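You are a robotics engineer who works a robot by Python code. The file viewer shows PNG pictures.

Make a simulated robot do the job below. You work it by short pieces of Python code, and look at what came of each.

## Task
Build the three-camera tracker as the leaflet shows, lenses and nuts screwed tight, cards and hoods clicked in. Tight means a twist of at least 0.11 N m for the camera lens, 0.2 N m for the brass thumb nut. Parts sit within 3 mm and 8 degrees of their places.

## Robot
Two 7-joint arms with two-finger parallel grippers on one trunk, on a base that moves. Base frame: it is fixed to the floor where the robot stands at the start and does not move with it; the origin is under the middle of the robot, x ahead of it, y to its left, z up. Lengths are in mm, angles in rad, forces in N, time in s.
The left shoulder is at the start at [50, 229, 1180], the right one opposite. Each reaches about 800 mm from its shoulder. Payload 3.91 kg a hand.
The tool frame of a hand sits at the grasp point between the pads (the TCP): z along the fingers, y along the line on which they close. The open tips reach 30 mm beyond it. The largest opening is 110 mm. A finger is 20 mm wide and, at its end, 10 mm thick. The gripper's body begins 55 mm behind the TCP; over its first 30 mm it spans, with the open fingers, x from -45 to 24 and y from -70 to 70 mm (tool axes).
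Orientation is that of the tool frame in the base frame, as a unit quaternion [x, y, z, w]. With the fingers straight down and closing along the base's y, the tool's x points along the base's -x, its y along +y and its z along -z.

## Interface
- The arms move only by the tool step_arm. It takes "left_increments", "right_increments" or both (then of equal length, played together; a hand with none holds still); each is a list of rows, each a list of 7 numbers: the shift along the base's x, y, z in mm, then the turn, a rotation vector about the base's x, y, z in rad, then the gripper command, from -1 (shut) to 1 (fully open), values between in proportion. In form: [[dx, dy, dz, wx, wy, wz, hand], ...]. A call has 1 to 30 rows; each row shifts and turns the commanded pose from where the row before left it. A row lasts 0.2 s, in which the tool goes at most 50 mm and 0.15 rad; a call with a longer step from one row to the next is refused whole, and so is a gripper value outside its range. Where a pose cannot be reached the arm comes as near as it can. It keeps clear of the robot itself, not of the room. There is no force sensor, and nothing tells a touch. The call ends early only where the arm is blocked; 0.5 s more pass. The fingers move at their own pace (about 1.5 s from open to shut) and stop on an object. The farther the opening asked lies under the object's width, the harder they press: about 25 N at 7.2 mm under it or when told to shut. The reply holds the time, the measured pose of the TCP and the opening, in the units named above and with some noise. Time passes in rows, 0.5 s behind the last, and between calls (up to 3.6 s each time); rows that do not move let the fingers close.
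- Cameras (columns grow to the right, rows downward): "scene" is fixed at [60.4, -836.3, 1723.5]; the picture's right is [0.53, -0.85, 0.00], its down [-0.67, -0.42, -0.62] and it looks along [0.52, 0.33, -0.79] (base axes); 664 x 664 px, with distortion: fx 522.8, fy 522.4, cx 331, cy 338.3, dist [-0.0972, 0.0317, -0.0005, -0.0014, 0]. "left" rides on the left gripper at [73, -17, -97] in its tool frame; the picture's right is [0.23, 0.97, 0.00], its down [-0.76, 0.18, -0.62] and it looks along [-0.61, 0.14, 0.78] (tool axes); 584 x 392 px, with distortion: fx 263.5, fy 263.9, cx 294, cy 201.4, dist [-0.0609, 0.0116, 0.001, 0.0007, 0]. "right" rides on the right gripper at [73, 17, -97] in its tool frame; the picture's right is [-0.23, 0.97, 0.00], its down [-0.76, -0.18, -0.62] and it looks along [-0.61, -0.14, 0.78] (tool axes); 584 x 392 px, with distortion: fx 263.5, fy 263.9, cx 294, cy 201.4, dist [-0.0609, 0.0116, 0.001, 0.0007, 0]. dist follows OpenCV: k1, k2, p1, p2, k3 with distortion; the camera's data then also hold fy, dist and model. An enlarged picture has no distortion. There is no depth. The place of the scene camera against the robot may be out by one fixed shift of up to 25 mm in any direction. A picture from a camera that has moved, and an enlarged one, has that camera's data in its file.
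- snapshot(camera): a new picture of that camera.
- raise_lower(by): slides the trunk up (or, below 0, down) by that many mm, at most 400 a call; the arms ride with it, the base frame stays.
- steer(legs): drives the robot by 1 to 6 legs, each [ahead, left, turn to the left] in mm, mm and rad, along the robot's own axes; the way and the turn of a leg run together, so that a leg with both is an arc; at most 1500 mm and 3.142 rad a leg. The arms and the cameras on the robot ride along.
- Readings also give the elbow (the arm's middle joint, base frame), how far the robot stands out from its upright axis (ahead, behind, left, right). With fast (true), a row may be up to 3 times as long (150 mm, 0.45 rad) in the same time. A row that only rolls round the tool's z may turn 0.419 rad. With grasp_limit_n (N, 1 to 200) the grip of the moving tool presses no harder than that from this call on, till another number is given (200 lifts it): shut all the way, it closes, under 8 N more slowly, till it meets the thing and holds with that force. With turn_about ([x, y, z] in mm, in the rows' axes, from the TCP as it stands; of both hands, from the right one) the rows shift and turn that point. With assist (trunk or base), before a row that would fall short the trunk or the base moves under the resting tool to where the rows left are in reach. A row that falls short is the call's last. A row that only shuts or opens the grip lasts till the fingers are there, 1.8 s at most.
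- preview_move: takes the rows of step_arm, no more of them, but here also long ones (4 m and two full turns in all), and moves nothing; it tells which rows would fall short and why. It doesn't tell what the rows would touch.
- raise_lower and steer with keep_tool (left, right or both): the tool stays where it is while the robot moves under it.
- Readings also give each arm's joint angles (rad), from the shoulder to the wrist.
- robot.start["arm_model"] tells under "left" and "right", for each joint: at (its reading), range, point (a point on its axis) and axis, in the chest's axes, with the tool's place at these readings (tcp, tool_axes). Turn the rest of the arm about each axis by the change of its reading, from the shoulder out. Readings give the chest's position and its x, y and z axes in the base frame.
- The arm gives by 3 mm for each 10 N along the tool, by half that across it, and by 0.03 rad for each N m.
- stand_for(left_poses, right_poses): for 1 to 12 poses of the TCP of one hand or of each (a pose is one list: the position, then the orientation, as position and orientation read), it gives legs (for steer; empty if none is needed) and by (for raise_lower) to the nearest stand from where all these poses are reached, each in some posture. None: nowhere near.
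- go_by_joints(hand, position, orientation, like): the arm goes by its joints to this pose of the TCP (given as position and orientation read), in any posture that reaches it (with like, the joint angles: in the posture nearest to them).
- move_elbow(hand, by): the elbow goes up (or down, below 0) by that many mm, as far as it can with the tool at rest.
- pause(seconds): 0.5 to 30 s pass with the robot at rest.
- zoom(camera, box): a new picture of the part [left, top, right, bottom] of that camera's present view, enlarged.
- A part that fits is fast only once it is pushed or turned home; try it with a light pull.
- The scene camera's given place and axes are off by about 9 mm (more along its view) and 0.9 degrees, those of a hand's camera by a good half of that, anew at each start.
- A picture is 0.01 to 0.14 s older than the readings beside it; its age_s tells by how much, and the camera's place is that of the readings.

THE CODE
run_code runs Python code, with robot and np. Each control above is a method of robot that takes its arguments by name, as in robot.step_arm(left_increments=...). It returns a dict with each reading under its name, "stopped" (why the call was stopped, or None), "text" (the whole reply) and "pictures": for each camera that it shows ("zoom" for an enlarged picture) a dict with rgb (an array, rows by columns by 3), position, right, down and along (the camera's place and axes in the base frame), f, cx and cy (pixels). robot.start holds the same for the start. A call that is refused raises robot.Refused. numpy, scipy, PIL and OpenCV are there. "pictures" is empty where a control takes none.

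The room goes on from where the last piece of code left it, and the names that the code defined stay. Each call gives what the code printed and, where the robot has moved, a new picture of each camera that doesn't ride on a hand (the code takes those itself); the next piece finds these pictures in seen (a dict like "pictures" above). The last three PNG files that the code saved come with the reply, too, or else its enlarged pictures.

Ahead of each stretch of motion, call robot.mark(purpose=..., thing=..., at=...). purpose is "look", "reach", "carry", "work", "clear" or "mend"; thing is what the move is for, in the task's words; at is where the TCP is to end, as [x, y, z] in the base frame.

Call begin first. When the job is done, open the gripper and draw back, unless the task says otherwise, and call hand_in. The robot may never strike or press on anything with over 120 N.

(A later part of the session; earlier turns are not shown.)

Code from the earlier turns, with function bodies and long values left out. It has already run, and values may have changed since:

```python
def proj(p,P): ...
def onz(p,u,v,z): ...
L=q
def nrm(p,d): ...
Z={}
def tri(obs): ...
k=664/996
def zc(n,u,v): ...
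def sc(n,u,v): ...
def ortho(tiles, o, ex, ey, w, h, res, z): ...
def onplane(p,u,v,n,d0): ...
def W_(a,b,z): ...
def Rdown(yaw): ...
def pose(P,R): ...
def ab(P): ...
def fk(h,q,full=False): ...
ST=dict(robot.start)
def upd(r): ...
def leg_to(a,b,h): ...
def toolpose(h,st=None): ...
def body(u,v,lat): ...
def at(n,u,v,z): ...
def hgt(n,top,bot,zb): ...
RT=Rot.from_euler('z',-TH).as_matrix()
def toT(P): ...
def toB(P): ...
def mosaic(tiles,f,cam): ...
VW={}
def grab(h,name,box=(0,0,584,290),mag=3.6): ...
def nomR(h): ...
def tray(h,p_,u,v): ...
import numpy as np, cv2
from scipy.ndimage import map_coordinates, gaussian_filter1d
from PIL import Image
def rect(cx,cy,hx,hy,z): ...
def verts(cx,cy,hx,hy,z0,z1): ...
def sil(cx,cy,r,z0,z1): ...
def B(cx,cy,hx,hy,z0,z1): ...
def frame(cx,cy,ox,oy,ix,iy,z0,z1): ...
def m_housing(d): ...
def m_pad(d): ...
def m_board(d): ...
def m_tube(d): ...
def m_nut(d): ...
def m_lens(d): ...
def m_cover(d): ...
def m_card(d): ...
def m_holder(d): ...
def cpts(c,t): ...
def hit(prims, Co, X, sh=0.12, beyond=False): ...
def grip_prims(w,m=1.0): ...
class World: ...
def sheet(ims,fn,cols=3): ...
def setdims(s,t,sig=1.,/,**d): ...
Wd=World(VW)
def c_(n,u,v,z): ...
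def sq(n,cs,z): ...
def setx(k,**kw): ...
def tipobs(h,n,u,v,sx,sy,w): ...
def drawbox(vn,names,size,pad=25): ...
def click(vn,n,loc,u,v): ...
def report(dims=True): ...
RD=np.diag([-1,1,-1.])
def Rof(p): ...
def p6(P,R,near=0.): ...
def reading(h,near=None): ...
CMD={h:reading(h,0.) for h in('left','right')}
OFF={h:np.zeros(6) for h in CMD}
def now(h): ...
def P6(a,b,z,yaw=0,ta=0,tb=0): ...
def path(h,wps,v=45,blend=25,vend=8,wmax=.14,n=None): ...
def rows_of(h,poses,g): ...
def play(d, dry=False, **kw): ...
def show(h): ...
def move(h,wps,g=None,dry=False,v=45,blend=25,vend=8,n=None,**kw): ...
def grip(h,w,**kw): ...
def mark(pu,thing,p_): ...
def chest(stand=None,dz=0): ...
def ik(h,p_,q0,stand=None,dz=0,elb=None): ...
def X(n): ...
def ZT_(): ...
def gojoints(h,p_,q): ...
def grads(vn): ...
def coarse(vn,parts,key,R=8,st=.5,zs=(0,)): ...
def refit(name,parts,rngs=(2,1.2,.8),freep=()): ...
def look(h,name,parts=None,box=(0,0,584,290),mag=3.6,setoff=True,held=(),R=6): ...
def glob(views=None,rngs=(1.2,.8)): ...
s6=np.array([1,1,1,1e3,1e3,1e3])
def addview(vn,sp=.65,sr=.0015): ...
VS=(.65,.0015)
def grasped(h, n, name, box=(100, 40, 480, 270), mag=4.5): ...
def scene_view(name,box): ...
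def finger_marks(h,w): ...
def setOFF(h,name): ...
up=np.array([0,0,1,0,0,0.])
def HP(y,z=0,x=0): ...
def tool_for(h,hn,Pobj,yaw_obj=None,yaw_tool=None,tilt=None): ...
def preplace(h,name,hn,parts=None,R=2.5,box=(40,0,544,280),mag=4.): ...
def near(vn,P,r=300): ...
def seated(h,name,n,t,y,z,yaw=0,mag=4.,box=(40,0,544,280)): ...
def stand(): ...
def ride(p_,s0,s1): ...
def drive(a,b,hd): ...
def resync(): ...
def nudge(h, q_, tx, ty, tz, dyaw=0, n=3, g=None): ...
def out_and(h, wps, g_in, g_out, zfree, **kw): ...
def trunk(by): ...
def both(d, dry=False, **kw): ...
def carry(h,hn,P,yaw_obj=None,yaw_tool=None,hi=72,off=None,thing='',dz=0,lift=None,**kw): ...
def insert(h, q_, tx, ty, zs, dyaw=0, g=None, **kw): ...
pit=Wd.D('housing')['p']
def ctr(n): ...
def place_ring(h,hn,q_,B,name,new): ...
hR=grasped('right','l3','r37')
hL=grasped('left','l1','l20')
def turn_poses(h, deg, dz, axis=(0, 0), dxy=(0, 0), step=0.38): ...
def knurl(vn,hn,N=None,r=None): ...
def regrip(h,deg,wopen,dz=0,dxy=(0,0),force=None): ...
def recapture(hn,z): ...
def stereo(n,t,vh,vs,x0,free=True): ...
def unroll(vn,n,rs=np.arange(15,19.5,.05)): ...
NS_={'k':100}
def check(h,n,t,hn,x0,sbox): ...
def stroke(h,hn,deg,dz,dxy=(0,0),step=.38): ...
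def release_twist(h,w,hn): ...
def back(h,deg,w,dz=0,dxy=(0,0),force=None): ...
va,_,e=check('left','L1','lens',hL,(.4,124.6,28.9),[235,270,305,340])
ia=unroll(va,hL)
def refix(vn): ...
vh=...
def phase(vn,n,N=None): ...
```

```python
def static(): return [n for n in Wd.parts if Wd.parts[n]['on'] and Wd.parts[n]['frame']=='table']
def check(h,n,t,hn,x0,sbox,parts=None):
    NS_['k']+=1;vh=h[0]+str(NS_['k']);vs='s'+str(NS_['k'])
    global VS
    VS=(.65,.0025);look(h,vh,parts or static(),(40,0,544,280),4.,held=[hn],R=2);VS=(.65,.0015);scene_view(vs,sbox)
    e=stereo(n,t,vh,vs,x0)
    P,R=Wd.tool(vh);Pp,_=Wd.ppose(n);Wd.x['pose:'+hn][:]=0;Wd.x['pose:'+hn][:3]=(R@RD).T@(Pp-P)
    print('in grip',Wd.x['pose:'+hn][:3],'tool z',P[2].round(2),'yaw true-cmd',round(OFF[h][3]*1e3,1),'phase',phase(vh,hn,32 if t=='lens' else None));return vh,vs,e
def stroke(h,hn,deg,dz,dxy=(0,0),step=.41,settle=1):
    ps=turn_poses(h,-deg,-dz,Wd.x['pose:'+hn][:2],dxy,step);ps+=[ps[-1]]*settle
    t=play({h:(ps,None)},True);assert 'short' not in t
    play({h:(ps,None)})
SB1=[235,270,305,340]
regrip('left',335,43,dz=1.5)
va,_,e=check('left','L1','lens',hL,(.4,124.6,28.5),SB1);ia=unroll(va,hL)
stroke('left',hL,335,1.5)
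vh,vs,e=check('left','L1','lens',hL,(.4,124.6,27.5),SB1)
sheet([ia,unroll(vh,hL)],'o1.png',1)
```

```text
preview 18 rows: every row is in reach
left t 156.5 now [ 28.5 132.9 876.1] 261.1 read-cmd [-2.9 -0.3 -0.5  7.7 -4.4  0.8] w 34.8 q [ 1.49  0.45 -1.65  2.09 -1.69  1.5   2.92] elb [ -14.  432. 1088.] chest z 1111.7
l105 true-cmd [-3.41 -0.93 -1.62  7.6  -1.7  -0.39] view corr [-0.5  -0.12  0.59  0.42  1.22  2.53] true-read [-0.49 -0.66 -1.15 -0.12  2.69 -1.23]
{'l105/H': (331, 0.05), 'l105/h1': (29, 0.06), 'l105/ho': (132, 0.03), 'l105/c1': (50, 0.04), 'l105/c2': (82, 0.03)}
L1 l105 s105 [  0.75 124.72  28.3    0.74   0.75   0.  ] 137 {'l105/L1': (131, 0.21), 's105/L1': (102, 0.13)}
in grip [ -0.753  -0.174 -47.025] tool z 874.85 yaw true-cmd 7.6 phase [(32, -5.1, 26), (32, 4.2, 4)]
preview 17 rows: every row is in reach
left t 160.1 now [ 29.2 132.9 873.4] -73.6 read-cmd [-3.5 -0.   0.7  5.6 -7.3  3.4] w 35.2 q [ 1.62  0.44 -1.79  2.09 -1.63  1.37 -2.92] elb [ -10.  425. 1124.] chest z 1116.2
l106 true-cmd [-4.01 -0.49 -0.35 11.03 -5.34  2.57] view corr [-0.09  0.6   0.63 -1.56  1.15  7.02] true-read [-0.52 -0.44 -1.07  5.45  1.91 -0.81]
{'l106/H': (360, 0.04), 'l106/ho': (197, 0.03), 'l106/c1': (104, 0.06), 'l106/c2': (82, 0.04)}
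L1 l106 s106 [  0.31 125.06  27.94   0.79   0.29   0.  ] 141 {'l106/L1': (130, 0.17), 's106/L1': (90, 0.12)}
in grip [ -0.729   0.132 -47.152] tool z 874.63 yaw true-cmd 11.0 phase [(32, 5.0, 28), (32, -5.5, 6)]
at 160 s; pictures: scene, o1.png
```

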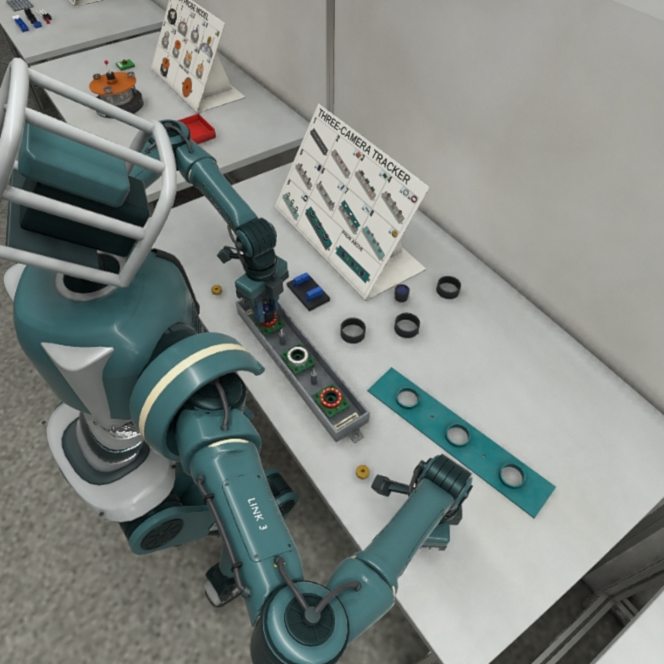

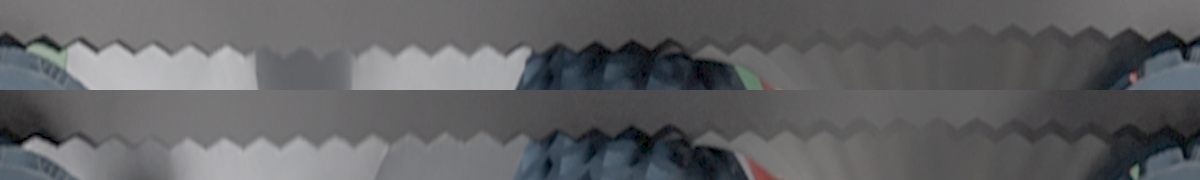

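```python
y0=OFF['left'][3];q0=ST['left_joint angles'][6]
grip('left',43)
vh,vs,e=check('left','L1','lens',hL,(.4,124.6,27.8),SB1)
print('spring-back',(y0-OFF['left'][3])*1e3,'q7',q0,ST['left_joint angles'][6])
Wd.measure(vs,'B1',1.);print(Wd.stat([(vs,'B1')]));Wd.blocks.pop((vs,'B1'),None)
sheet([(255*(VW[s_]['rgb'][270:600,150:480]/255.)**.55).astype(np.uint8) for s_ in('s7','s103','s105','s104','s106',vs)],'o1.png')
```

```text
left t 160.7 now [ 28.6 133.3 874.6] -73.4 read-cmd [-3.5 -0.1 -0.8  5.6  2.8 -3.5] w 43.0 q [ 1.62  0.43 -1.79  2.08 -1.64  1.38 -2.91] elb [  -7.  426. 1125.] chest z 1116.2
l107 true-cmd [-2.88 -1.15 -0.52  4.19  1.44 -2.23] view corr [ 0.76  0.58 -0.47 -0.12  1.17 -0.57] true-read [ 0.57 -1.01  0.25 -1.39 -1.34  1.27]
{'l107/H': (350, 0.07), 'l107/ho': (198, 0.03), 'l107/c1': (104, 0.05), 'l107/c2': (82, 0.03)}
L1 l107 s107 [  0.04 124.92  28.05   0.25  -0.05   0.  ] 158 {'l107/L1': (156, 0.13), 's107/L1': (101, 0.18)}
in grip [ -1.385  -1.372 -46.866] tool z 874.45 yaw true-cmd 4.2 phase [(32, -4.8, 29), (32, 5.4, 22)]
spring-back 6.83973475728239 q7 -2.915 -2.909
{'s107/B1': (161, 0.44)}
at 161 s; pictures: scene, o1.png
```

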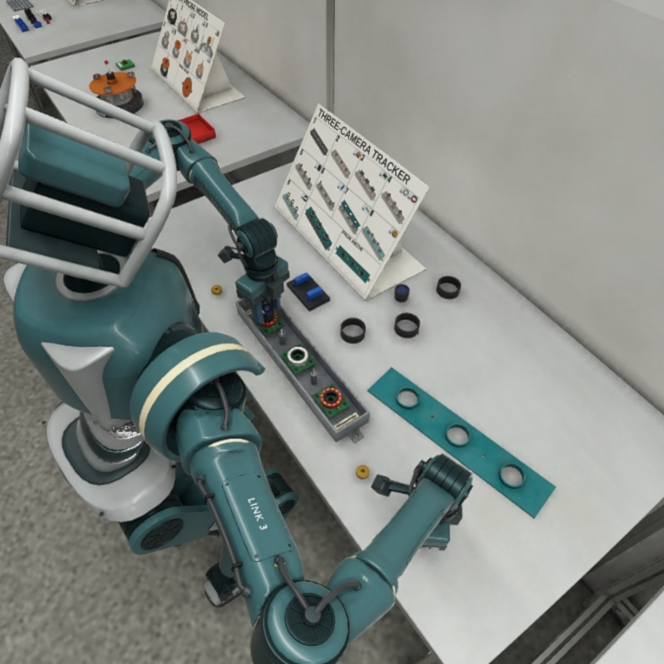

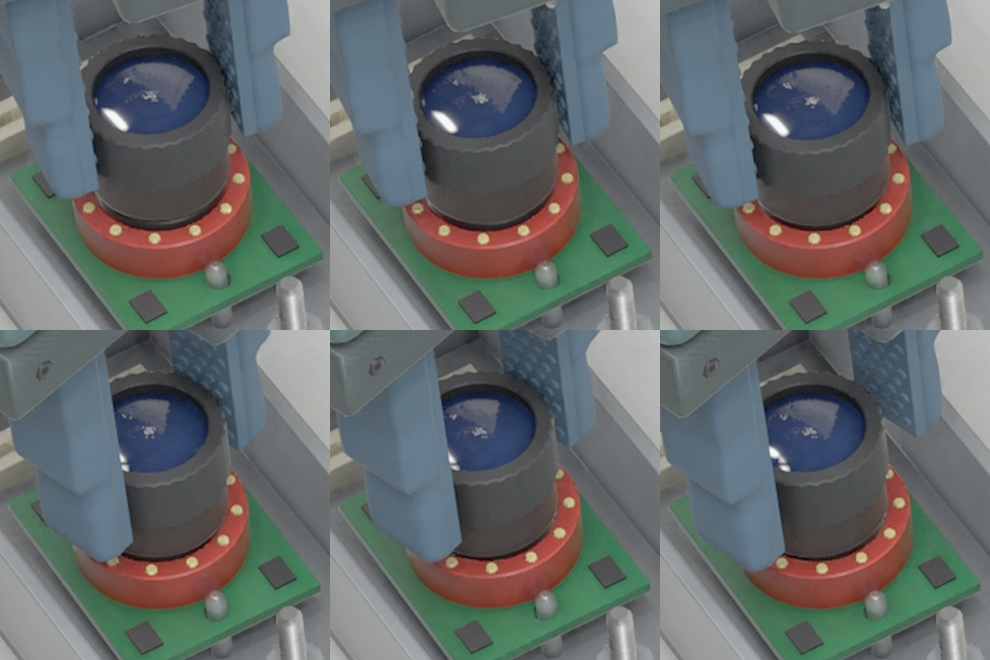

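```python
c=now('left');Pl,_=Wd.ppose('L1');print(Pl[:2]-c[:2])
back('left',213,43,dz=0,dxy=(Pl[:2]-c[:2])*.6,force=12)
va,_,e=check('left','L1','lens',hL,(.3,124.8,28),SB1);ia=unroll(va,hL)
stroke('left',hL,50.6,.5,step=.25,settle=2)
vh,vs,e=check('left','L1','lens',hL,(.3,124.8,28),SB1)
sheet([ia,unroll(vh,hL)],'o1.png',1)
```

```text
[-1.6    1.013]
preview 12 rows: every row is in reach
left t 164.2 now [ 28.7 133.3 874.4] 139.2 read-cmd [-3.5  0.  -1.   7.6 -1.4  4.2] w 35.1 q [ 1.56  0.44 -1.72  2.09 -1.66  1.44  0.8 ] elb [ -12.  430. 1105.] chest z 1112.1
l108 true-cmd [-3.39 -0.42 -0.44  8.32 -1.85  6.93] view corr [ 0.57 -0.19  0.92 -0.97  1.71  1.9 ] true-read [ 0.09 -0.44  0.54  0.74 -0.45  2.68]
{'l108/H': (440, 0.18), 'l108/ho': (57, 0.02), 'l108/c1': (24, 0.03)}
L1 l108 s108 [  0.25 124.83  28.02  -2.06  -2.85   0.  ] 132 {'l108/L1': (131, 0.12), 's108/L1': (55, 0.18)}
in grip [ -0.519  -0.013 -46.986] tool z 874.54 yaw true-cmd 8.3 phase [(32, -4.3, 25), (32, 0.5, 14)]
preview 7 rows: every row is in reach
left t 165.7 now [ 28.6 134.2 874. ] 88.9 read-cmd [-3.7  0.4 -0.8  9.6  3.3  5. ] w 34.7 q [ 1.57  0.44 -1.74  2.09 -1.65  1.43 -0.08] elb [  -7.  431. 1109.] chest z 1112.1
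l109 true-cmd [-3.81 -0.16 -0.35  8.74  4.77  3.42] view corr [-1.02  0.86 -0.34  0.22  1.6  -0.46] true-read [-0.09 -0.61  0.42 -0.86  1.44 -1.57]
{'l109/H': (256, 0.04), 'l109/ho': (141, 0.02), 'l109/c1': (20, 0.05), 'l109/c2': (49, 0.01)}
L1 l109 s109 [ -0.02 124.83  27.92  -2.56   0.38   0.  ] 119 {'l109/L1': (129, 0.12), 's109/L1': (25, 0.07)}
in grip [ -1.087  -0.003 -46.667] tool z 874.12 yaw true-cmd 8.7 phase [(32, 0.4, 26), (32, 1.2, 11)]
at 166 s; pictures: scene, o1.png
```

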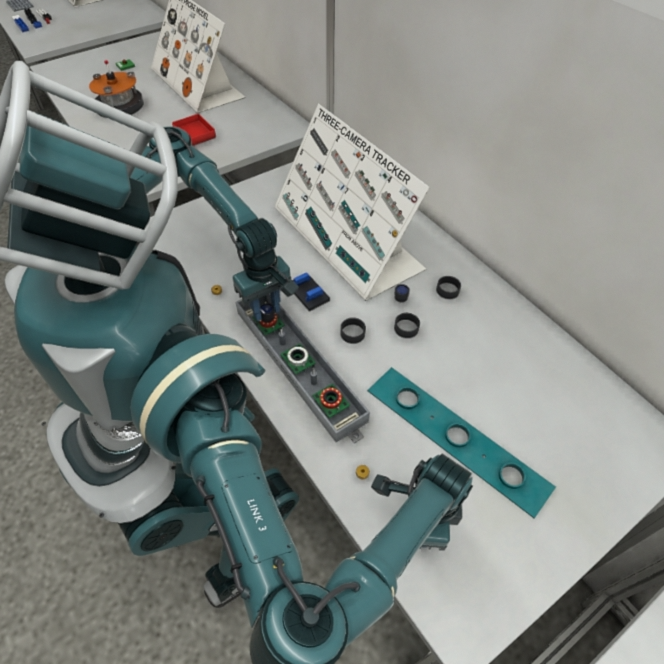

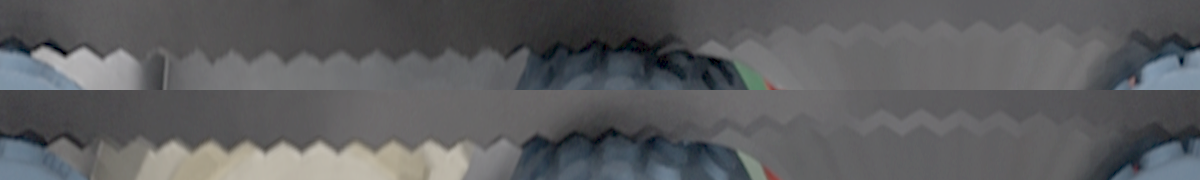

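```python
Wd.parts['L1']['on']=True
mark('clear','camera lens',now('left')+up*50)
grip('left',44)
x=X('c1');wL=P6(x[0],x[1],ZT_()+54.8+22,90+np.degrees(x[3]));cl=now('left')
bx_,by_,bz_=ctr('B3');c=now('right');z0=ZT_()-Wd.x['pose:'+hR][2];OFF['right']=np.r_[3.8,-2.,.5,OFF['right'][3],0,0]
ppR=tool_for('right',hR,HP(by_,36.5,bx_),yaw_tool=np.radians(58),tilt=[0,0])
mark('carry','camera lens into the right-hand mount',ppR-up*4)
both({'left':([cl+up*38,wL+up*25,wL],44,dict(blend=15,v=30,vend=6)),
      'right':([np.r_[c[:2],z0+52,c[3:]],P6(50,-260,z0+60,0),np.r_[ppR[:2],z0+60,ppR[3:]],ppR],0,dict(blend=14,v=40,vend=4))})
q_=preplace('right','r110',hR,parts=static()+['B3'],R=4);print(ctr('B3'))
Image.fromarray(Wd.draw('r110',[hR,'B3','H'],800,box=near('r110',HP(-pit,40),450),gain=1.5)).save('o1.png')
```

```text
left t 166.3 now [ 28.2 134.5 874.1] 88.9 read-cmd [-3.6  0.5 -0.9 -3.1  3.9  2.2] w 43.7 q [ 1.57  0.44 -1.74  2.09 -1.65  1.43 -0.09] elb [  -7.  431. 1109.] chest z 1112.2
preview 19 rows: every row is in reach
left t 170.6 now [157.8 196.8 876.3] 90.2 read-cmd [-2.3  0.4  0.   3.7  4.4  6.7] w 43.7 q [ 1.57  0.48 -1.71  1.63 -1.58  1.44 -0.56] elb [ -13.  435. 1108.] chest z 1111.3
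right t 170.6 now [  28.2 -116.1  884.4] 58.0 read-cmd [ 3.6 -1.5 -0.2  6.8 -1.3  1.5] w 34.8 q [ 1.3   1.05 -1.44  2.42 -1.74  1.6  -2.66] elb [ -19. -411. 1065.] chest z 1111.3
r110 true-cmd [ 2.92 -1.88  0.    8.27 -1.6   0.83] view corr [ 0.88 -0.17  0.18 -0.19 -0.18 -0.12] true-read [-0.67 -0.36  0.15  1.44 -0.29 -0.68]
{'r110/H': (489, 0.14), 'r110/cv': (337, 0.05), 'r110/B3': (131, 0.11)}
held change [ 0.01 -0.06  0.26  0.73  1.57  0.  ] {'r110/l3h': (129, 0.16)} | in housing frame [  -0.86 -124.52   36.26] yaw 57.76 tilt [-1.   2.1]
(np.float64(-0.0011486391248750477), np.float64(-124.53334125131245), np.float64(17.239003001376457))
at 171 s; pictures: scene, o1.png
```

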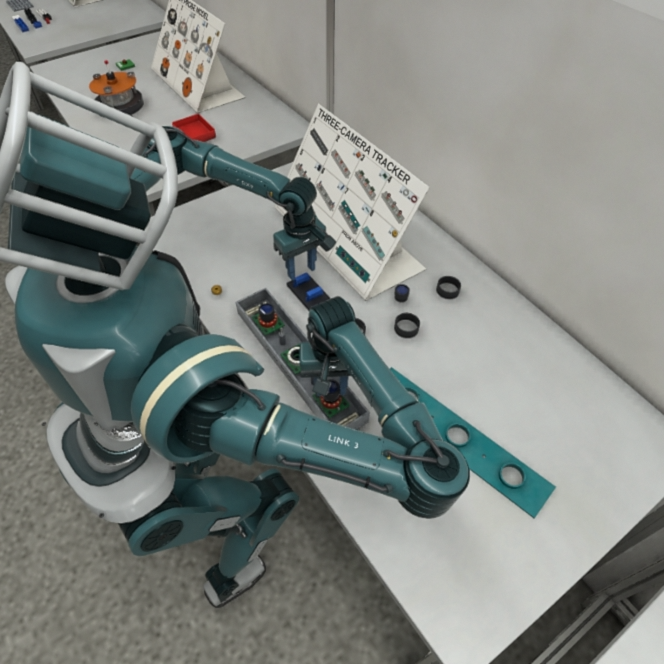

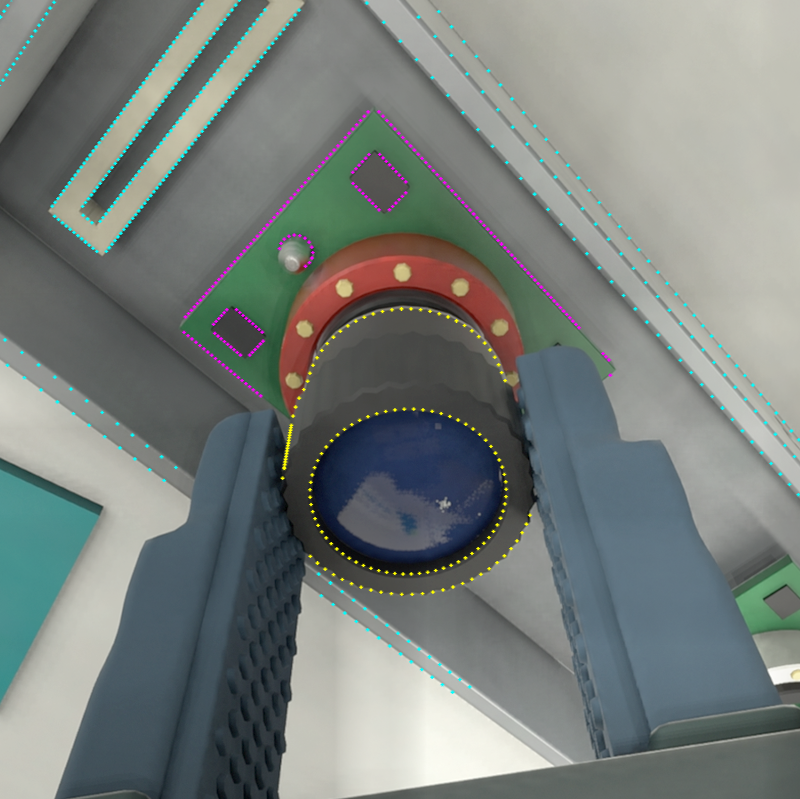

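```python
mark('work','camera lens, screw in',now('right')-up*8)
c=CMD['right'].copy();RH=Wd.ppose('H')[1];d=RH@np.array([(bx_-q_[0])*.85,(by_-q_[1])*.85,0])
play({'right':([c+[d[0],d[1],z-q_[2],np.radians(y),0,0] for z,y in zip([35,33.3,31.6,30.3],[6,12,12,12])],None)})
q_=preplace('right','r111',hR,parts=static(),R=2)
assert q_[2]<32.4
stroke('right',hR,328,1.1,(-(q_[0]-bx_)*.5,-(q_[1]-by_)*.5),settle=0)
SB3=[295,352,365,422]
vh,vs,e=check('right','L3','lens',hR,(0,-124.6,30.3),SB3)
sheet([Wd.draw(vh,[hR,'H'],600,box=near(vh,HP(-pit,40),400),gain=1.5),VW[vs]['rgb']],'o1.png')
```

```text
right t 171.7 now [  28.1 -116.   877.9] 69.9 read-cmd [ 2.9 -1.6  0.5 10.  -1.5  1.4] w 34.8 q [ 1.29  1.06 -1.45  2.41 -1.76  1.59 -2.88] elb [ -18. -412. 1068.] chest z 1111.4
r111 true-cmd [ 3.56 -2.36  0.38 11.03 -1.06  0.52] view corr [-0.7   0.63 -0.21 -0.18  1.34  0.84] true-read [ 0.66 -0.76 -0.13  1.01  0.4  -0.84]
{'r111/H': (409, 0.04), 'r111/cv': (305, 0.05)}
held change [-0.   -0.02  0.07  0.3  -0.3   0.  ] {'r111/l3h': (129, 0.09)} | in housing frame [   0.47 -124.93   30.75] yaw 69.92 tilt [-0.4  2.1]
preview 15 rows: every row is in reach
right t 175.2 now [  28.7 -116.3  877.2] -258.0 read-cmd [ 3.6 -2.1  2.4  8.  -0.9 -1.8] w 34.4 q [ 0.99  1.01 -1.15  2.41 -1.83  1.73  2.81] elb [ -25. -409. 1025.] chest z 1116.7
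r110 true-cmd [ 3.37 -2.14  0.22 13.88  0.42  0.63] view corr [-0.11  0.44 -0.04 -0.21  2.8   7.42] true-read [-0.26 -0.09 -2.19  5.93  1.33  2.41]
{'r110/H': (354, 0.03), 'r110/h1': (85, 0.13), 'r110/h2': (21, 0.04), 'r110/cv': (157, 0.12)}
L3 r110 s110 [   0.04 -125.52   30.73   -3.21   -0.12    0.  ] 107 {'r110/L3': (126, 0.15), 's110/L3': (35, 0.19)}
in grip [ -0.663   0.081 -46.749] tool z 877.01 yaw true-cmd 13.9 phase [(32, -2.6, 25), (32, -1.5, 12)]
at 175 s; pictures: scene, o1.png
```

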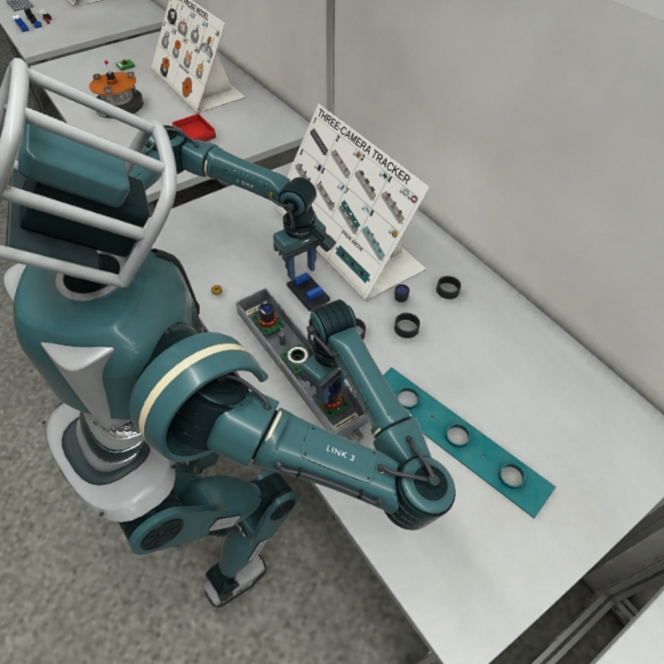

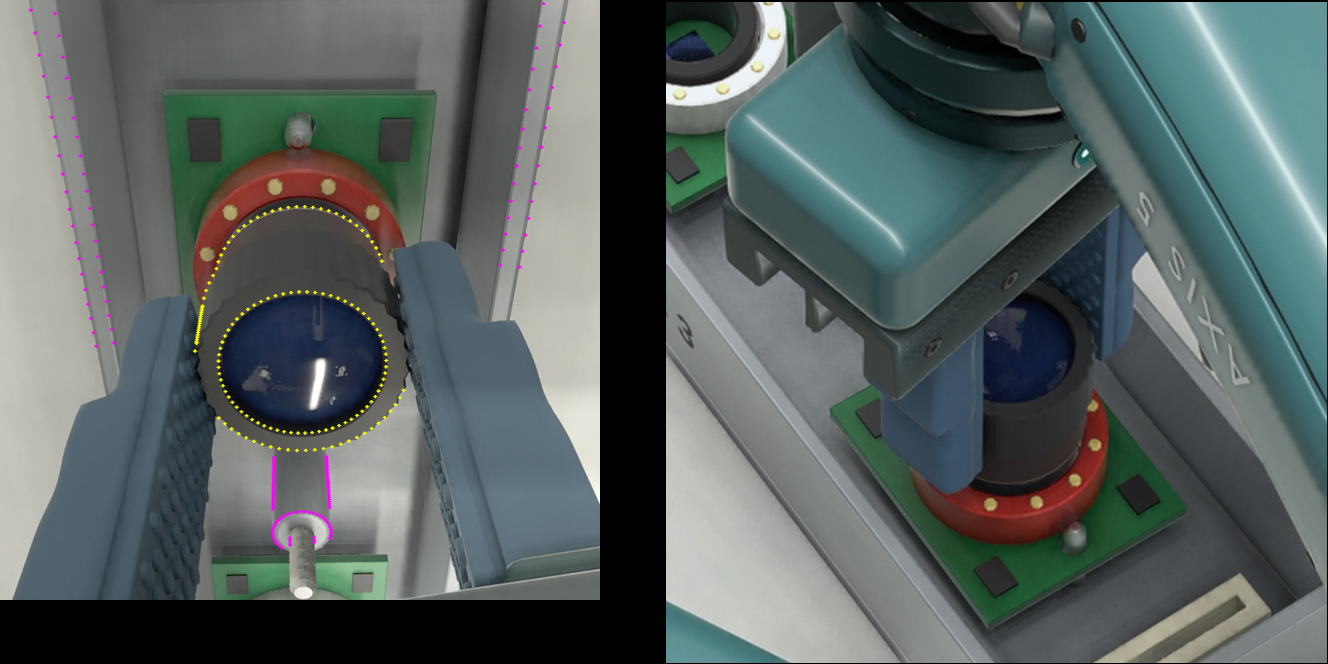

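```python
for k_ in [('r110','B3'),('r110',hR)]: Wd.blocks.pop(k_,None)
NS_['k']=200
regrip('right',332,43,dz=.3)
va,vs,e=check('right','L3','lens',hR,(0,-124.6,30.),SB3)
sheet([Wd.draw(va,[hR,'H'],600,box=near(va,HP(-pit,40),400),gain=1.5),Wd.draw(vs,['L3'],600,box=(0,0,664,664),gain=1.5)],'o1.png')
```

```text
preview 18 rows: every row is in reach
right t 180.1 now [  28.5 -116.1  877.3] 74.2 read-cmd [ 2.6 -3.   0.9 12.7  4.1  1.7] w 34.9 q [ 1.27  1.06 -1.46  2.4  -1.77  1.58 -2.96] elb [ -21. -415. 1068.] chest z 1116.7
r201 true-cmd [ 3.63 -2.75 -0.02 12.    3.59  3.22] view corr [ 0.43  0.59 -0.13  0.41  0.04 -0.1 ] true-read [ 0.98  0.29 -0.93 -0.69 -0.55  1.52]
{'r201/H': (371, 0.04), 'r201/cv': (279, 0.05)}
L3 r201 s201 [   0.13 -125.38   30.79   -0.88    1.28    0.  ] 90 {'r201/L3': (121, 0.21)}
in grip [ -0.062  -0.038 -46.749] tool z 877.07 yaw true-cmd 12.0 phase [(32, 3.8, 26), (32, -5.4, 7)]
at 180 s; pictures: scene, o1.png
```

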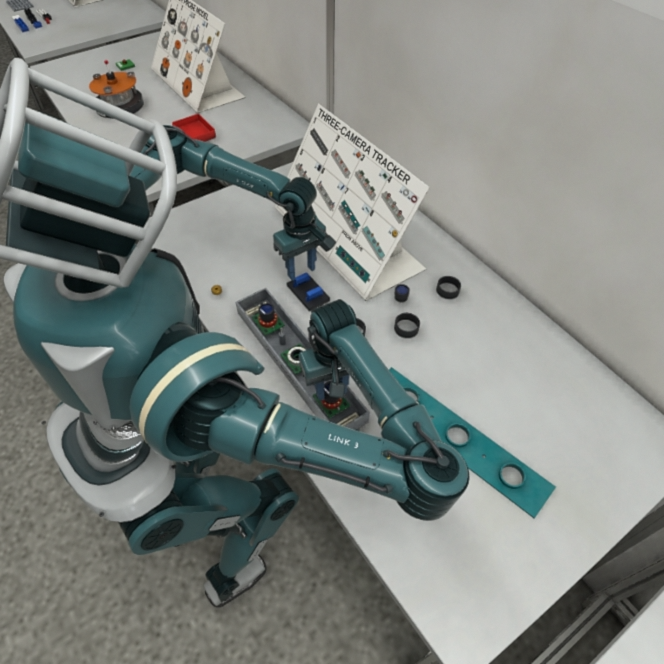

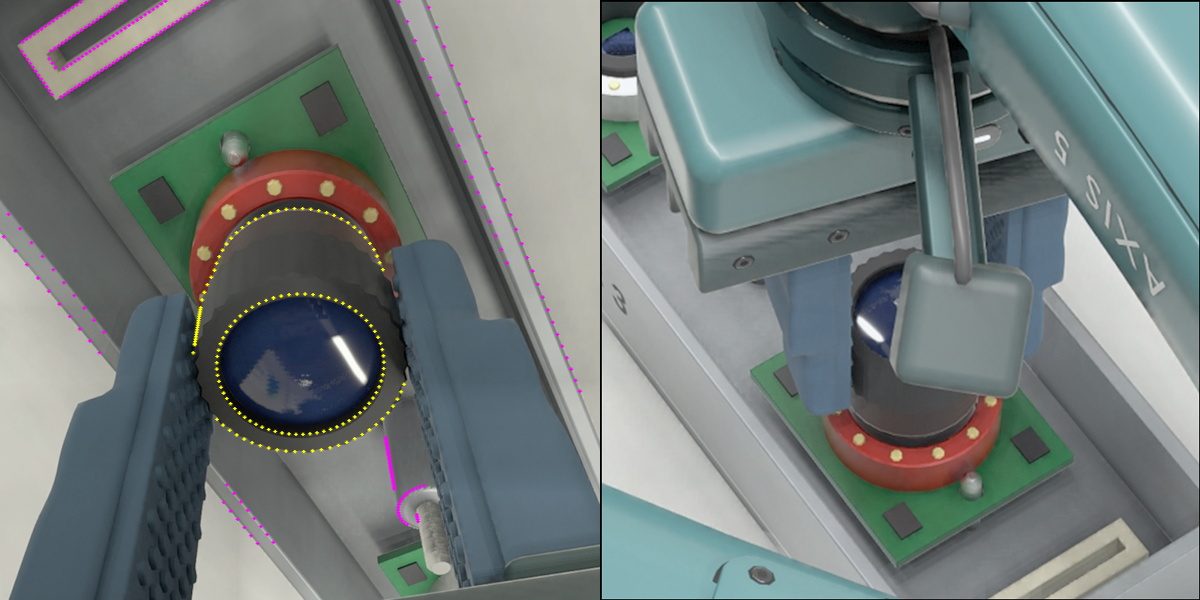

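```python
def lensz(vh,B,z0,hn=None,n='Lt'):
    e=Wd.x['pose:'+B];Wd.parts['Bt']=dict(t='board',frame='H',on=False);Wd.add('pose:Bt',[0,np.round(e[1]/124.85)*124.85,17.1,0,0,0],[.4,.4,.05,.002,.002,.02])
    Wd.parts[n]=dict(t='lens',frame='H',on=False);Wd.add('pose:'+n,[0,e[1],z0,0,0,0],[.08,.08,3,.002,.002,1e-5])
    for rng in(1.2,.8,.5):
        Wd.measure(vh,'Bt',rng,occ=['H',n,'R'+B[1]]);Wd.solve(free=['pose:Bt'],keys=[(vh,'Bt')],it=2,cs=rng)
    b=Wd.x['pose:Bt'];Wd.pr['pose:'+n][0][:2]=b[:2];best=None
    for dz in(-1.5,0,1.5):
        Wd.x['pose:'+n]=np.r_[b[:2],z0+dz,0,0,0]
        for rng in(1.2,.8,.5):
            Wd.measure(vh,n,rng,occ=['H']);Wd.solve(free=['pose:'+n],keys=[(vh,n)],it=2,cs=rng)
        sc_=(np.abs(Wd.res((vh,n)))/Wd.blocks[(vh,n)]['ppm']<.2).sum()
        if best is None or sc_>best[0]: best=(sc_,Wd.x['pose:'+n].copy())
    Wd.x['pose:'+n]=best[1];Wd.blocks.pop((vh,n));Wd.blocks.pop((vh,'Bt'))
    P,R=Wd.tool(vh);Pp,_=Wd.ppose(n);g=(R@RD).T@(Pp-P)
    if hn: Wd.x['pose:'+hn][:]=0;Wd.x['pose:'+hn][:3]=g
    print(vh,'board',b[:2].round(2),round(b[5]*1e3),'lens z',best[1][2].round(2),'in grip',g.round(2),'phase',phase(vh,hn,32) if hn else '');return best[1]
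for vn in('l22','l23','l24','l101','l103','l104','l105','l106','l107','l108','l109'): lensz(vn,'B1',29.5,hL)
for vn in('r111','r110','r201'): lensz(vn,'B3',30,hR)
```

```text
l22 board [  0.46 125.04] 1 lens z 31.47 in grip [ -0.14  -0.22 -47.4 ] phase [(32, -0.5, 31), (32, -1.7, 11)]
l23 board [  0.02 124.76] -14 lens z 30.44 in grip [ -0.44  -0.2  -47.18] phase [(32, -0.5, 26), (32, -4.4, 5)]
l24 board [  0.42 124.75] 3 lens z 30.5 in grip [ -0.45  -0.6  -47.76] phase [(32, -0.2, 31), (32, -3.3, 8)]
l101 board [  0.13 125.05] -15 lens z 30.21 in grip [ -0.58  -0.07 -46.74] phase [(32, -2.6, 25), (32, -1.9, 25)]
l103 board [  0.33 125.1 ] -1 lens z 29.36 in grip [ -0.6   -0.19 -46.04] phase [(32, 1.0, 27), (32, 0.6, 5)]
l104 board [  0.23 124.93] -15 lens z 29.04 in grip [ -0.86  -0.14 -46.01] phase [(32, 2.2, 25), (32, 1.4, 14)]
l105 board [  0.44 124.89] 2 lens z 29.29 in grip [ -0.91  -0.4  -46.03] phase [(32, -4.5, 25), (32, 4.6, 23)]
l106 board [  0.14 125.08] -15 lens z 28.07 in grip [ -0.82  -0.03 -47.02] phase [(32, 5.4, 27), (32, 0.3, 1)]
l107 board [  0.14 125.06] -13 lens z 27.97 in grip [ -1.49  -1.3  -46.95] phase [(32, -5.0, 29), (32, 5.4, 10)]
l108 board [  0.41 125.09] -14 lens z 28.31 in grip [ -0.49  -0.26 -46.7 ] phase [(32, -3.6, 27), (32, 1.0, 14)]
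l109 board [ -0.03 124.81] -18 lens z 28.29 in grip [ -1.12  -0.02 -46.3 ] phase [(32, 0.2, 26), (32, 3.0, 3)]
r111 board [   0.27 -125.22] -2 lens z 31.3 in grip [  0.03  -0.11 -47.44] phase [(32, -3.6, 28), (32, -4.0, 16)]
r110 board [   0.06 -125.06] -17 lens z 30.4 in grip [ -0.23  -0.05 -47.08] phase [(32, -2.4, 26), (32, -3.0, 12)]
r201 board [   0.29 -125.04] -5 lens z 30.34 in grip [  0.28  -0.13 -47.2 ] phase [(32, 4.0, 26), (32, -4.9, 6)]
at 180 s; pictures: none, as the robot has not moved
```

```python
def lcheck(h,B,z0,hn):
    global VS
    NS_['k']+=1;vh=h[0]+str(NS_['k']);VS=(.65,.0025);look(h,vh,static(),(40,0,544,280),4.,held=[hn],R=2);VS=(.65,.0015)
    e=lensz(vh,B,z0,hn);return vh,e
def recentre(h,B):
    return (HP(np.round(ctr(B)[1]/124.85)*124.85)[:2]-now(h)[:2])
Wd.x['pose:'+hR][:2]=[.2,0]
ims=[unroll('r201',hR)]
stroke('right',hR,332,1.2,settle=0)
vh,e=lcheck('right','B3',29.5,hR);ims.append(unroll(vh,hR))
regrip('right',332,43,dz=.3,dxy=recentre('right','B3')*.5,force=12)
vh,e=lcheck('right','B3',29.5,hR);ims.append(unroll(vh,hR))
stroke('right',hR,332,1.2,settle=0)
vh,e=lcheck('right','B3',28.6,hR);ims.append(unroll(vh,hR))
regrip('right',332,43,dz=.3,dxy=recentre('right','B3')*.5)
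vh,e=lcheck('right','B3',28.6,hR);ims.append(unroll(vh,hR))
stroke('right',hR,332,1.0,settle=1)
vh,e=lcheck('right','B3',28.2,hR);ims.append(unroll(vh,hR))
sheet(ims,'o1.png',1)
```

```text
preview 16 rows: every row is in reach
right t 183.8 now [  28.9 -116.7  875.9] -257.9 read-cmd [ 3.2 -1.1 -0.8  8.  -7.2 -0.8] w 34.3 q [ 1.    1.01 -1.16  2.4  -1.83  1.73  2.81] elb [ -29. -407. 1023.] chest z 1116.3
r202 true-cmd [ 3.29 -2.11 -0.29  9.92 -5.82 -2.62] view corr [-0.53  1.23  0.37 -0.71 -0.94  2.7 ] true-read [ 0.07 -1.02  0.5   1.96  1.35 -1.81]
{'r202/H': (347, 0.04), 'r202/h1': (79, 0.14), 'r202/h2': (22, 0.04), 'r202/cv': (140, 0.1)}
r202 board [   0.06 -124.77] -17 lens z 30.13 in grip [  0.32   0.01 -45.94] phase [(32, 5.0, 21), (32, 4.4, 17)]
preview 18 rows: every row is in reach
right t 188.7 now [  28.5 -116.1  875.9] 74.0 read-cmd [ 3.  -0.4 -1.6  9.1 -1.7  4.1] w 34.7 q [ 1.27  1.05 -1.46  2.4  -1.78  1.58 -2.95] elb [ -17. -415. 1067.] chest z 1116.7
r203 true-cmd [ 3.17 -1.89 -1.31 10.87 -1.56  2.01] view corr [-0.02  0.76 -0.3  -0.14  1.41 -1.32] true-read [ 0.13 -1.48  0.28  1.81  0.13 -2.13]
{'r203/H': (365, 0.04), 'r203/cv': (273, 0.06)}
r203 board [  -0.08 -124.7 ] -11 lens z 29.5 in grip [  0.01  -0.14 -45.85] phase [(32, -0.6, 24), (32, -0.7, 14)]
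preview 16 rows: every row is in reach
right t 192.4 now [  28.4 -115.9  873.7] -258.0 read-cmd [ 2.9 -2.3 -0.6 12.3  1.8 -0.9] w 34.3 q [ 1.    1.02 -1.16  2.41 -1.83  1.72  2.81] elb [ -28. -409. 1024.] chest z 1113.6
r204 true-cmd [ 3.16 -1.87 -1.17 11.29 -1.48 -0.7 ] view corr [ 0.27 -0.2   0.42 -1.44 -1.02  0.63] true-read [ 0.26  0.39 -0.58 -1.03 -3.26  0.22]
{'r204/H': (343, 0.03), 'r204/h1': (77, 0.12), 'r204/h2': (19, 0.03), 'r204/cv': (154, 0.13)}
r204 board [   0.05 -124.79] -16 lens z 28.7 in grip [ -0.09  -0.11 -45.58] phase [(32, -0.3, 28), (32, -1.8, 18)]
preview 18 rows: every row is in reach
right t 197.4 now [  28.4 -116.   874.1] 74.0 read-cmd [ 4.1 -0.8 -1.4 12.7  1.3  1.5] w 34.7 q [ 1.26  1.05 -1.45  2.4  -1.79  1.58 -2.96] elb [ -19. -412. 1064.] chest z 1115.4
r205 true-cmd [ 3.78 -2.21 -1.57 13.55 -0.07  1.04] view corr [ 0.8  -0.02  0.87  0.57  0.95  1.42] true-read [-0.34 -1.36 -0.18  0.86 -1.38 -0.47]
{'r205/H': (362, 0.03), 'r205/cv': (270, 0.05)}
r205 board [   0.45 -124.78] -1 lens z 28.6 in grip [  0.27   0.12 -45.6 ] phase [(32, 5.0, 30), (32, -4.5, 4)]
preview 17 rows: every row is in reach
right t 201.0 now [  29.2 -116.3  872.7] -257.8 read-cmd [ 3.5 -2.7 -1.9 12.3  3.6  2.6] w 34.8 q [ 0.97  1.02 -1.14  2.4  -1.84  1.73  2.79] elb [ -31. -410. 1022.] chest z 1115.6
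r206 true-cmd [ 3.5  -2.74 -1.98 18.72 -0.23  3.65] view corr [-0.44  0.55  0.02 -1.35  1.91  7.22] true-read [ 0.04 -0.08 -0.09  6.4  -3.83  1.  ]
{'r206/H': (339, 0.03), 'r206/h1': (73, 0.11), 'r206/h2': (14, 0.12), 'r206/cv': (150, 0.13)}
r206 board [   0.08 -124.84] -19 lens z 29.07 in grip [  0.74  -0.04 -43.71] phase [(32, -3.4, 25), (32, -4.2, 14)]
at 201 s; pictures: scene, o1.png
```

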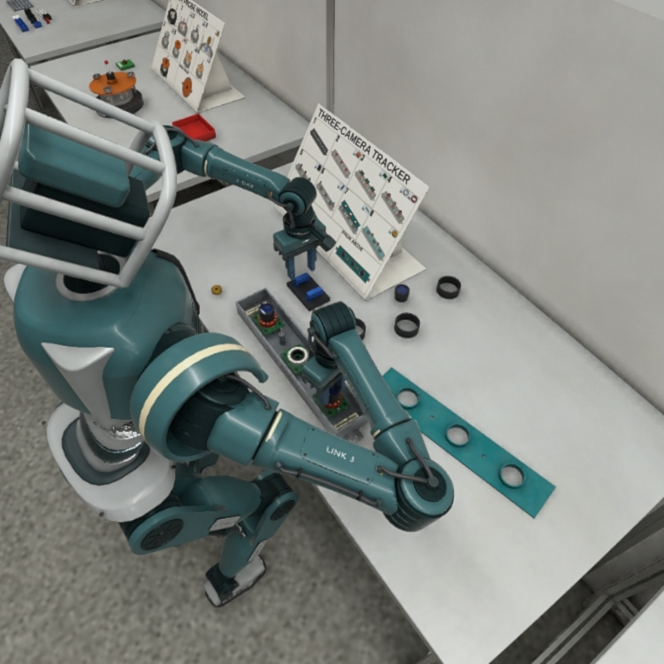

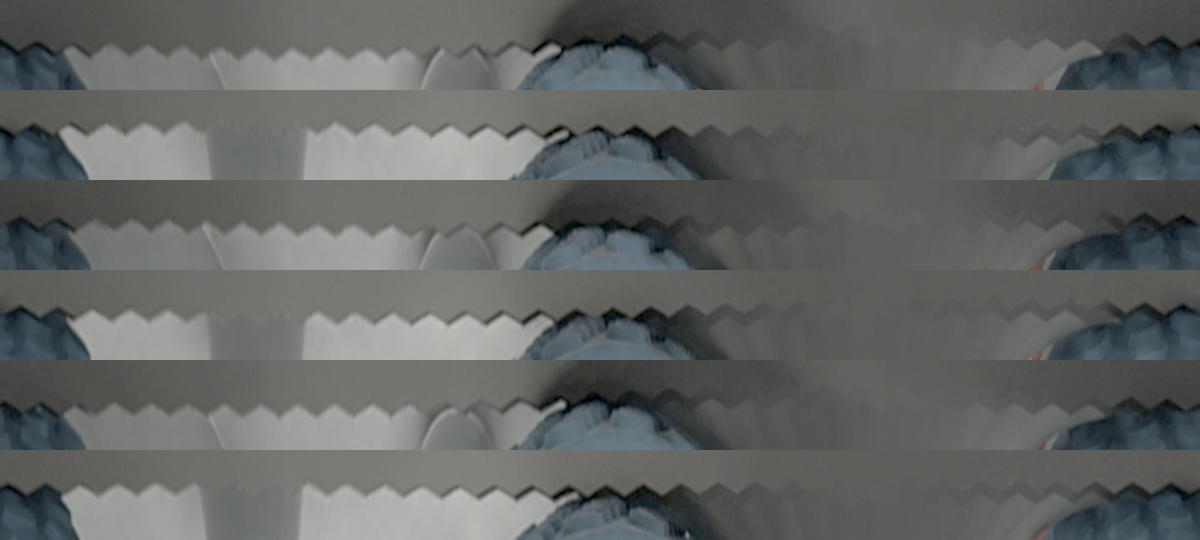

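```python
regrip('right',168,43,dz=.8,dxy=recentre('right','B3')*.5)
va,e=lcheck('right','B3',28.2,hR);ia=unroll(va,hR)
stroke('right',hR,50.6,.2,step=.25,settle=1)
vh,e=lcheck('right','B3',28.2,hR)
sheet([ia,unroll(vh,hR)],'o1.png',1)
```

```text
preview 11 rows: every row is in reach
right t 204.6 now [  28.7 -116.5  873.1] -89.5 read-cmd [ 3.4 -2.2 -1.5 14.   0.   0. ] w 34.6 q [ 1.13  1.04 -1.31  2.4  -1.81  1.65 -0.11] elb [ -23. -411. 1046.] chest z 1115.6
r207 true-cmd [ 3.24 -2.46 -2.4  12.99 -0.43  0.84] view corr [ 0.62  0.91 -0.02 -1.18 -3.22 -0.07] true-read [-0.16 -0.29 -0.91 -1.02 -0.43  0.84]
{'r207/H': (214, 0.04), 'r207/cv': (228, 0.02)}
r207 board [  -0.09 -124.63] -12 lens z 28.16 in grip [ -0.35  -0.01 -45.  ] phase [(32, -2.7, 21), (32, 3.6, 7)]
preview 6 rows: every row is in reach
right t 206.1 now [  28.2 -116.1  872.5] -140.5 read-cmd [ 3.7 -2.2 -0.8 13.7  0.   0. ] w 34.6 q [ 1.11  1.04 -1.28  2.41 -1.81  1.66  0.77] elb [ -24. -409. 1039.] chest z 1111.3
r208 true-cmd [ 3.63 -2.48 -1.62 13.42  2.61 -2.22] view corr [ 0.6   0.66  0.47 -0.59 -0.87  0.5 ] true-read [-0.09 -0.33 -0.83 -0.25  2.61 -2.22]
{'r208/H': (441, 0.12), 'r208/cv': (54, 0.04)}
r208 board [   0.17 -124.87] -16 lens z 28.3 in grip [  0.06   0.06 -45.44] phase [(32, 2.6, 27), (32, 3.9, 5)]
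at 206 s; pictures: scene, o1.png
```

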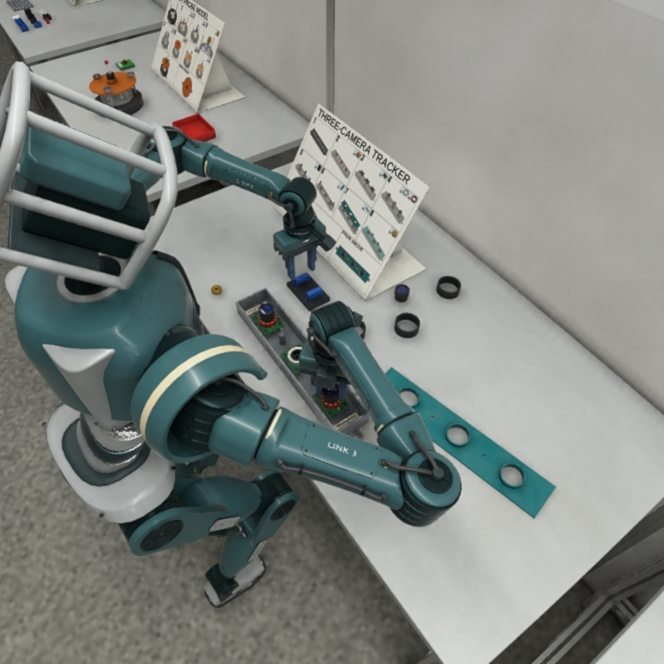

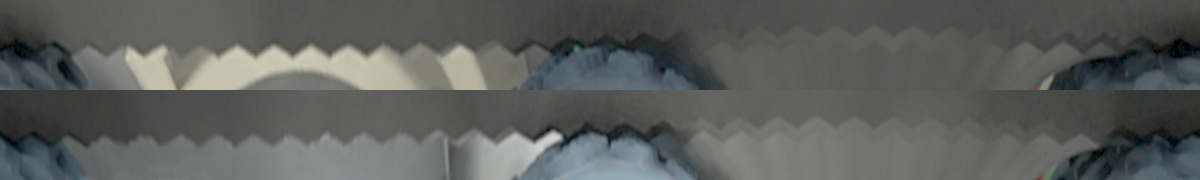

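```python
grip('right',0,grasp_limit_n=20)
y0=reading('right')[3]-CMD['right'][3]
stroke('right',hR,28.1,0,step=.13,settle=0)
print('read wind-up',(reading('right')[3]-CMD['right'][3]-y0)*1e3)
vh2,e=lcheck('right','B3',28.2,hR)
sheet([unroll(vh,hR),unroll(vh2,hR)],'o1.png',1)
```

```text
right t 206.6 now [  28.6 -116.1  873.3] -140.4 read-cmd [ 3.7 -2.2 -0.8 15.7  0.   0. ] w 34.3 q [ 1.11  1.04 -1.28  2.41 -1.81  1.66  0.77] elb [ -24. -409. 1039.] chest z 1111.3
preview 5 rows: every row is in reach
right t 208.0 now [  28.6 -116.1  873.3] -168.5 read-cmd [ 4.1 -1.8 -1.   8.7 -1.3 -2.5] w 34.5 q [ 1.08  1.03 -1.25  2.4  -1.82  1.68  1.26] elb [ -26. -408. 1034.] chest z 1111.4
read wind-up -6.989968555046744
r209 true-cmd [ 4.59 -2.18 -1.14  9.22  1.72 -1.43] view corr [ 0.12 -0.12 -0.26  0.99  1.1   0.22] true-read [ 0.5  -0.33 -0.15  0.56  3.03  1.07]
{'r209/H': (639, 0.14), 'r209/n2': (111, 0.22)}
r209 board [   0.29 -124.67] -6 lens z 28.28 in grip [  0.85   0.01 -45.94] phase [(32, -1.9, 11), (32, -2.2, 25)]
at 208 s; pictures: scene, o1.png
```

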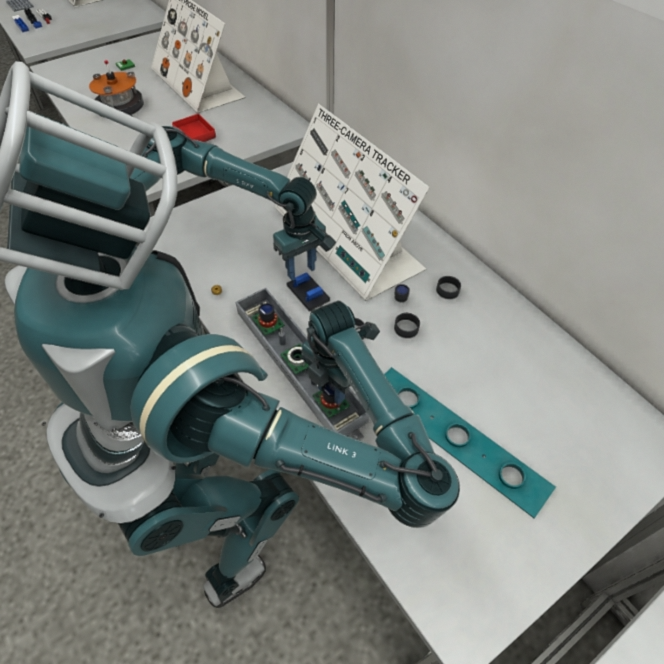

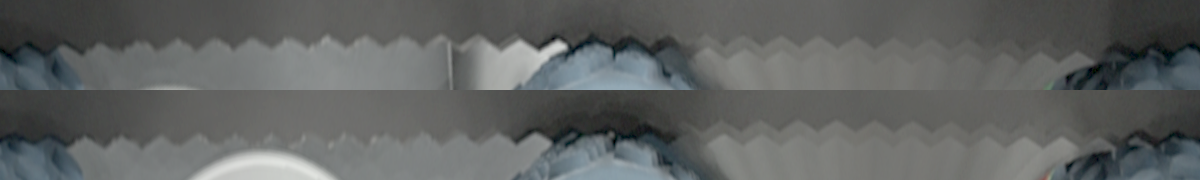

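```python
grip('right',0,grasp_limit_n=12)
z0=now('right')[2];zr0=reading('right')[2]-CMD['right'][2];o0=OFF['right'][2]
c=CMD['right'].copy();play({'right':([c-up*2,c-up*4],None)})
vh3,e=lcheck('right','B3',28.2,hR)
print('deflection vision',OFF['right'][2]-o0,'reading',reading('right')[2]-CMD['right'][2]-zr0,'tool moved',now('right')[2]-z0)
Image.fromarray(Wd.draw(vh3,[hR],400,pad=80,gain=1.5)).save('o1.png')
```

```text
right t 208.5 now [  29.6 -115.8  873.7] -168.8 read-cmd [ 4.1 -1.8 -1.   8.7 -0.7 -4.4] w 34.5 q [ 1.08  1.03 -1.25  2.41 -1.82  1.68  1.26] elb [ -26. -408. 1034.] chest z 1111.3
right t 209.1 now [  29.6 -115.8  869.7] -168.8 read-cmd [ 4.1 -1.7  2.7  4.7  1.2 -3.8] w 34.6 q [ 1.08  1.03 -1.25  2.41 -1.82  1.68  1.26] elb [ -26. -408. 1034.] chest z 1111.5
r210 true-cmd [ 4.61 -2.12  2.68  5.29  1.33 -3.66] view corr [ 0.34  1.05 -0.1   1.93  1.99  0.69] true-read [ 0.46 -0.41 -0.03  0.6   0.13  0.16]
{'r210/H': (635, 0.13), 'r210/n2': (111, 0.21)}
r210 board [   0.29 -124.68] -5 lens z 28.14 in grip [  0.98   0.02 -45.9 ] phase [(32, -1.7, 12), (32, -1.9, 26)]
deflection vision 3.8194171542979802 reading 3.7000000000000455 tool moved -0.18058284570201977
at 209 s; pictures: scene, o1.png
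```

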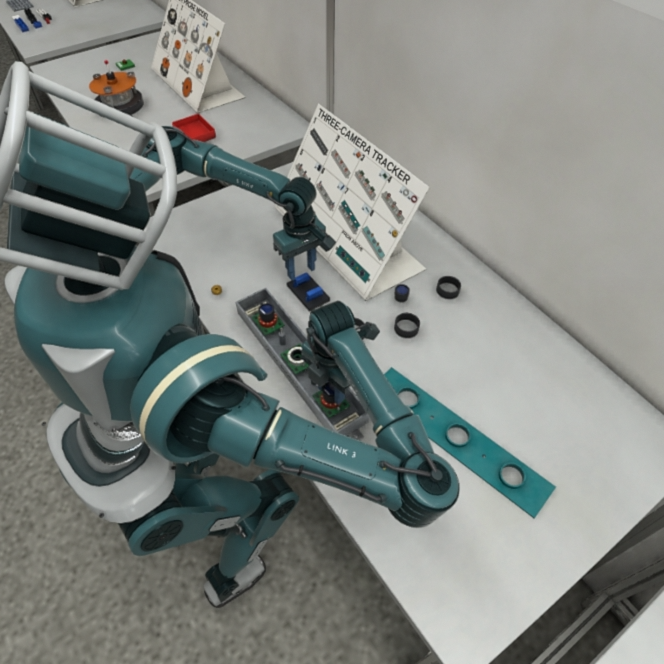

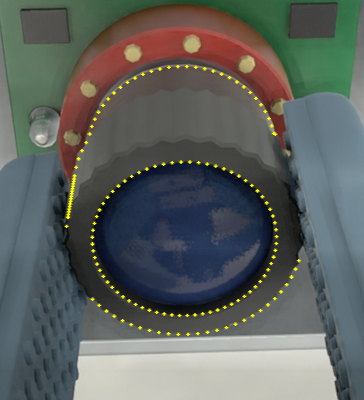

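```python
Wd.parts['L3']['on']=True;Wd.x['pose:L3'][:]=[.2,-124.7,28.2,0,0,0]
def asview(t,name):
    v=mosaic([t],t['f'],'scene');v['occ']=[];VW[name]=v;return v
asview(L,'sL');asview(Z['b'],'sb');asview(Z['fl'],'sfl');asview(Z['fr'],'sfr')
def bk(vn,t,u,v,z): 
    V_=VW[vn];return Wd.back(vn,u-t['cx']+V_['cx'],v-t['cy']+V_['cy'],z)
print('leaf corner',bk('sL',L,361,650,ZT_()),bk('sb',Z['b'],319*k,279*k,ZT_()),'foot',bk('sL',L,548,552,ZT_()+1),'left',bk('sL',L,81,362,ZT_()),'l2',X('l2'))
def onb(vn,t,u,v,b):
    V_=VW[vn];C,R=Wd.cam(vn);d=R@np.array([(u-t['cx'])/t['f'],(v-t['cy'])/t['f'],1]);return C+d*(b-C[1])/d[1]
b0=bk('sL',L,361,650,ZT_())[1];print('top',onb('sL',L,562,296,b0),'support',onb('sL',L,473,497,b0))
def wire(vn,P,R,boxes,size=700,box=None):
    im=Wd.draw(vn,[],size,box=box or (0,0,664,664));x0,y0,x1,y1=box or (0,0,664,664);k_=size/max(x1-x0,y1-y0)
    for (xa,xb,ya,yb,za,zb),col in boxes:
        C_=np.array([[x,y,z] for x in(xa,xb) for y in(ya,yb) for z in(za,zb)]);uv=(Wd.proj(vn,C_@R.T+P)-[x0,y0])*k_
        for i in range(8):
            for j in(1,2,4):
                if not i&j: cv2.line(im,tuple(uv[i].astype(int)),tuple(uv[i|j].astype(int)),col,1,cv2.LINE_AA)
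    return im
BX=[((-24,24,-55,55,-72,-55),(255,255,0)),((-45,-24,-25,25,-115,-68),(255,0,0)),((-42,42,-42,42,-135,-112),(0,255,0))]
ims=[]
for vn,h in(('sfl','left'),('sfr','right')):
    P,R=toolpose(h,robot.start);ims.append(wire(vn,toT(P),RT@R.as_matrix(),BX))
scene_view('sh',[275,300,385,410]);P,R=Wd.tool('r210');ims.append(wire('sh',P,R,BX))
scene_view('sh2',[250,180,360,290]);p_=now('left');ims.append(wire('sh2',p_[:3],Rof(p_),BX))
sheet(ims,'o1.png',2)
```

```text
leaf corner [257.295  73.181 799.529] [257.317  72.905 799.529] foot [446.188  72.631 800.529] left [256.457 494.275 799.529] l2 [330.323  30.331 799.529   0.   ]
top [ 407.437   73.181 1062.402] support [352.567  73.181 908.693]
at 209 s; pictures: o1.png
```

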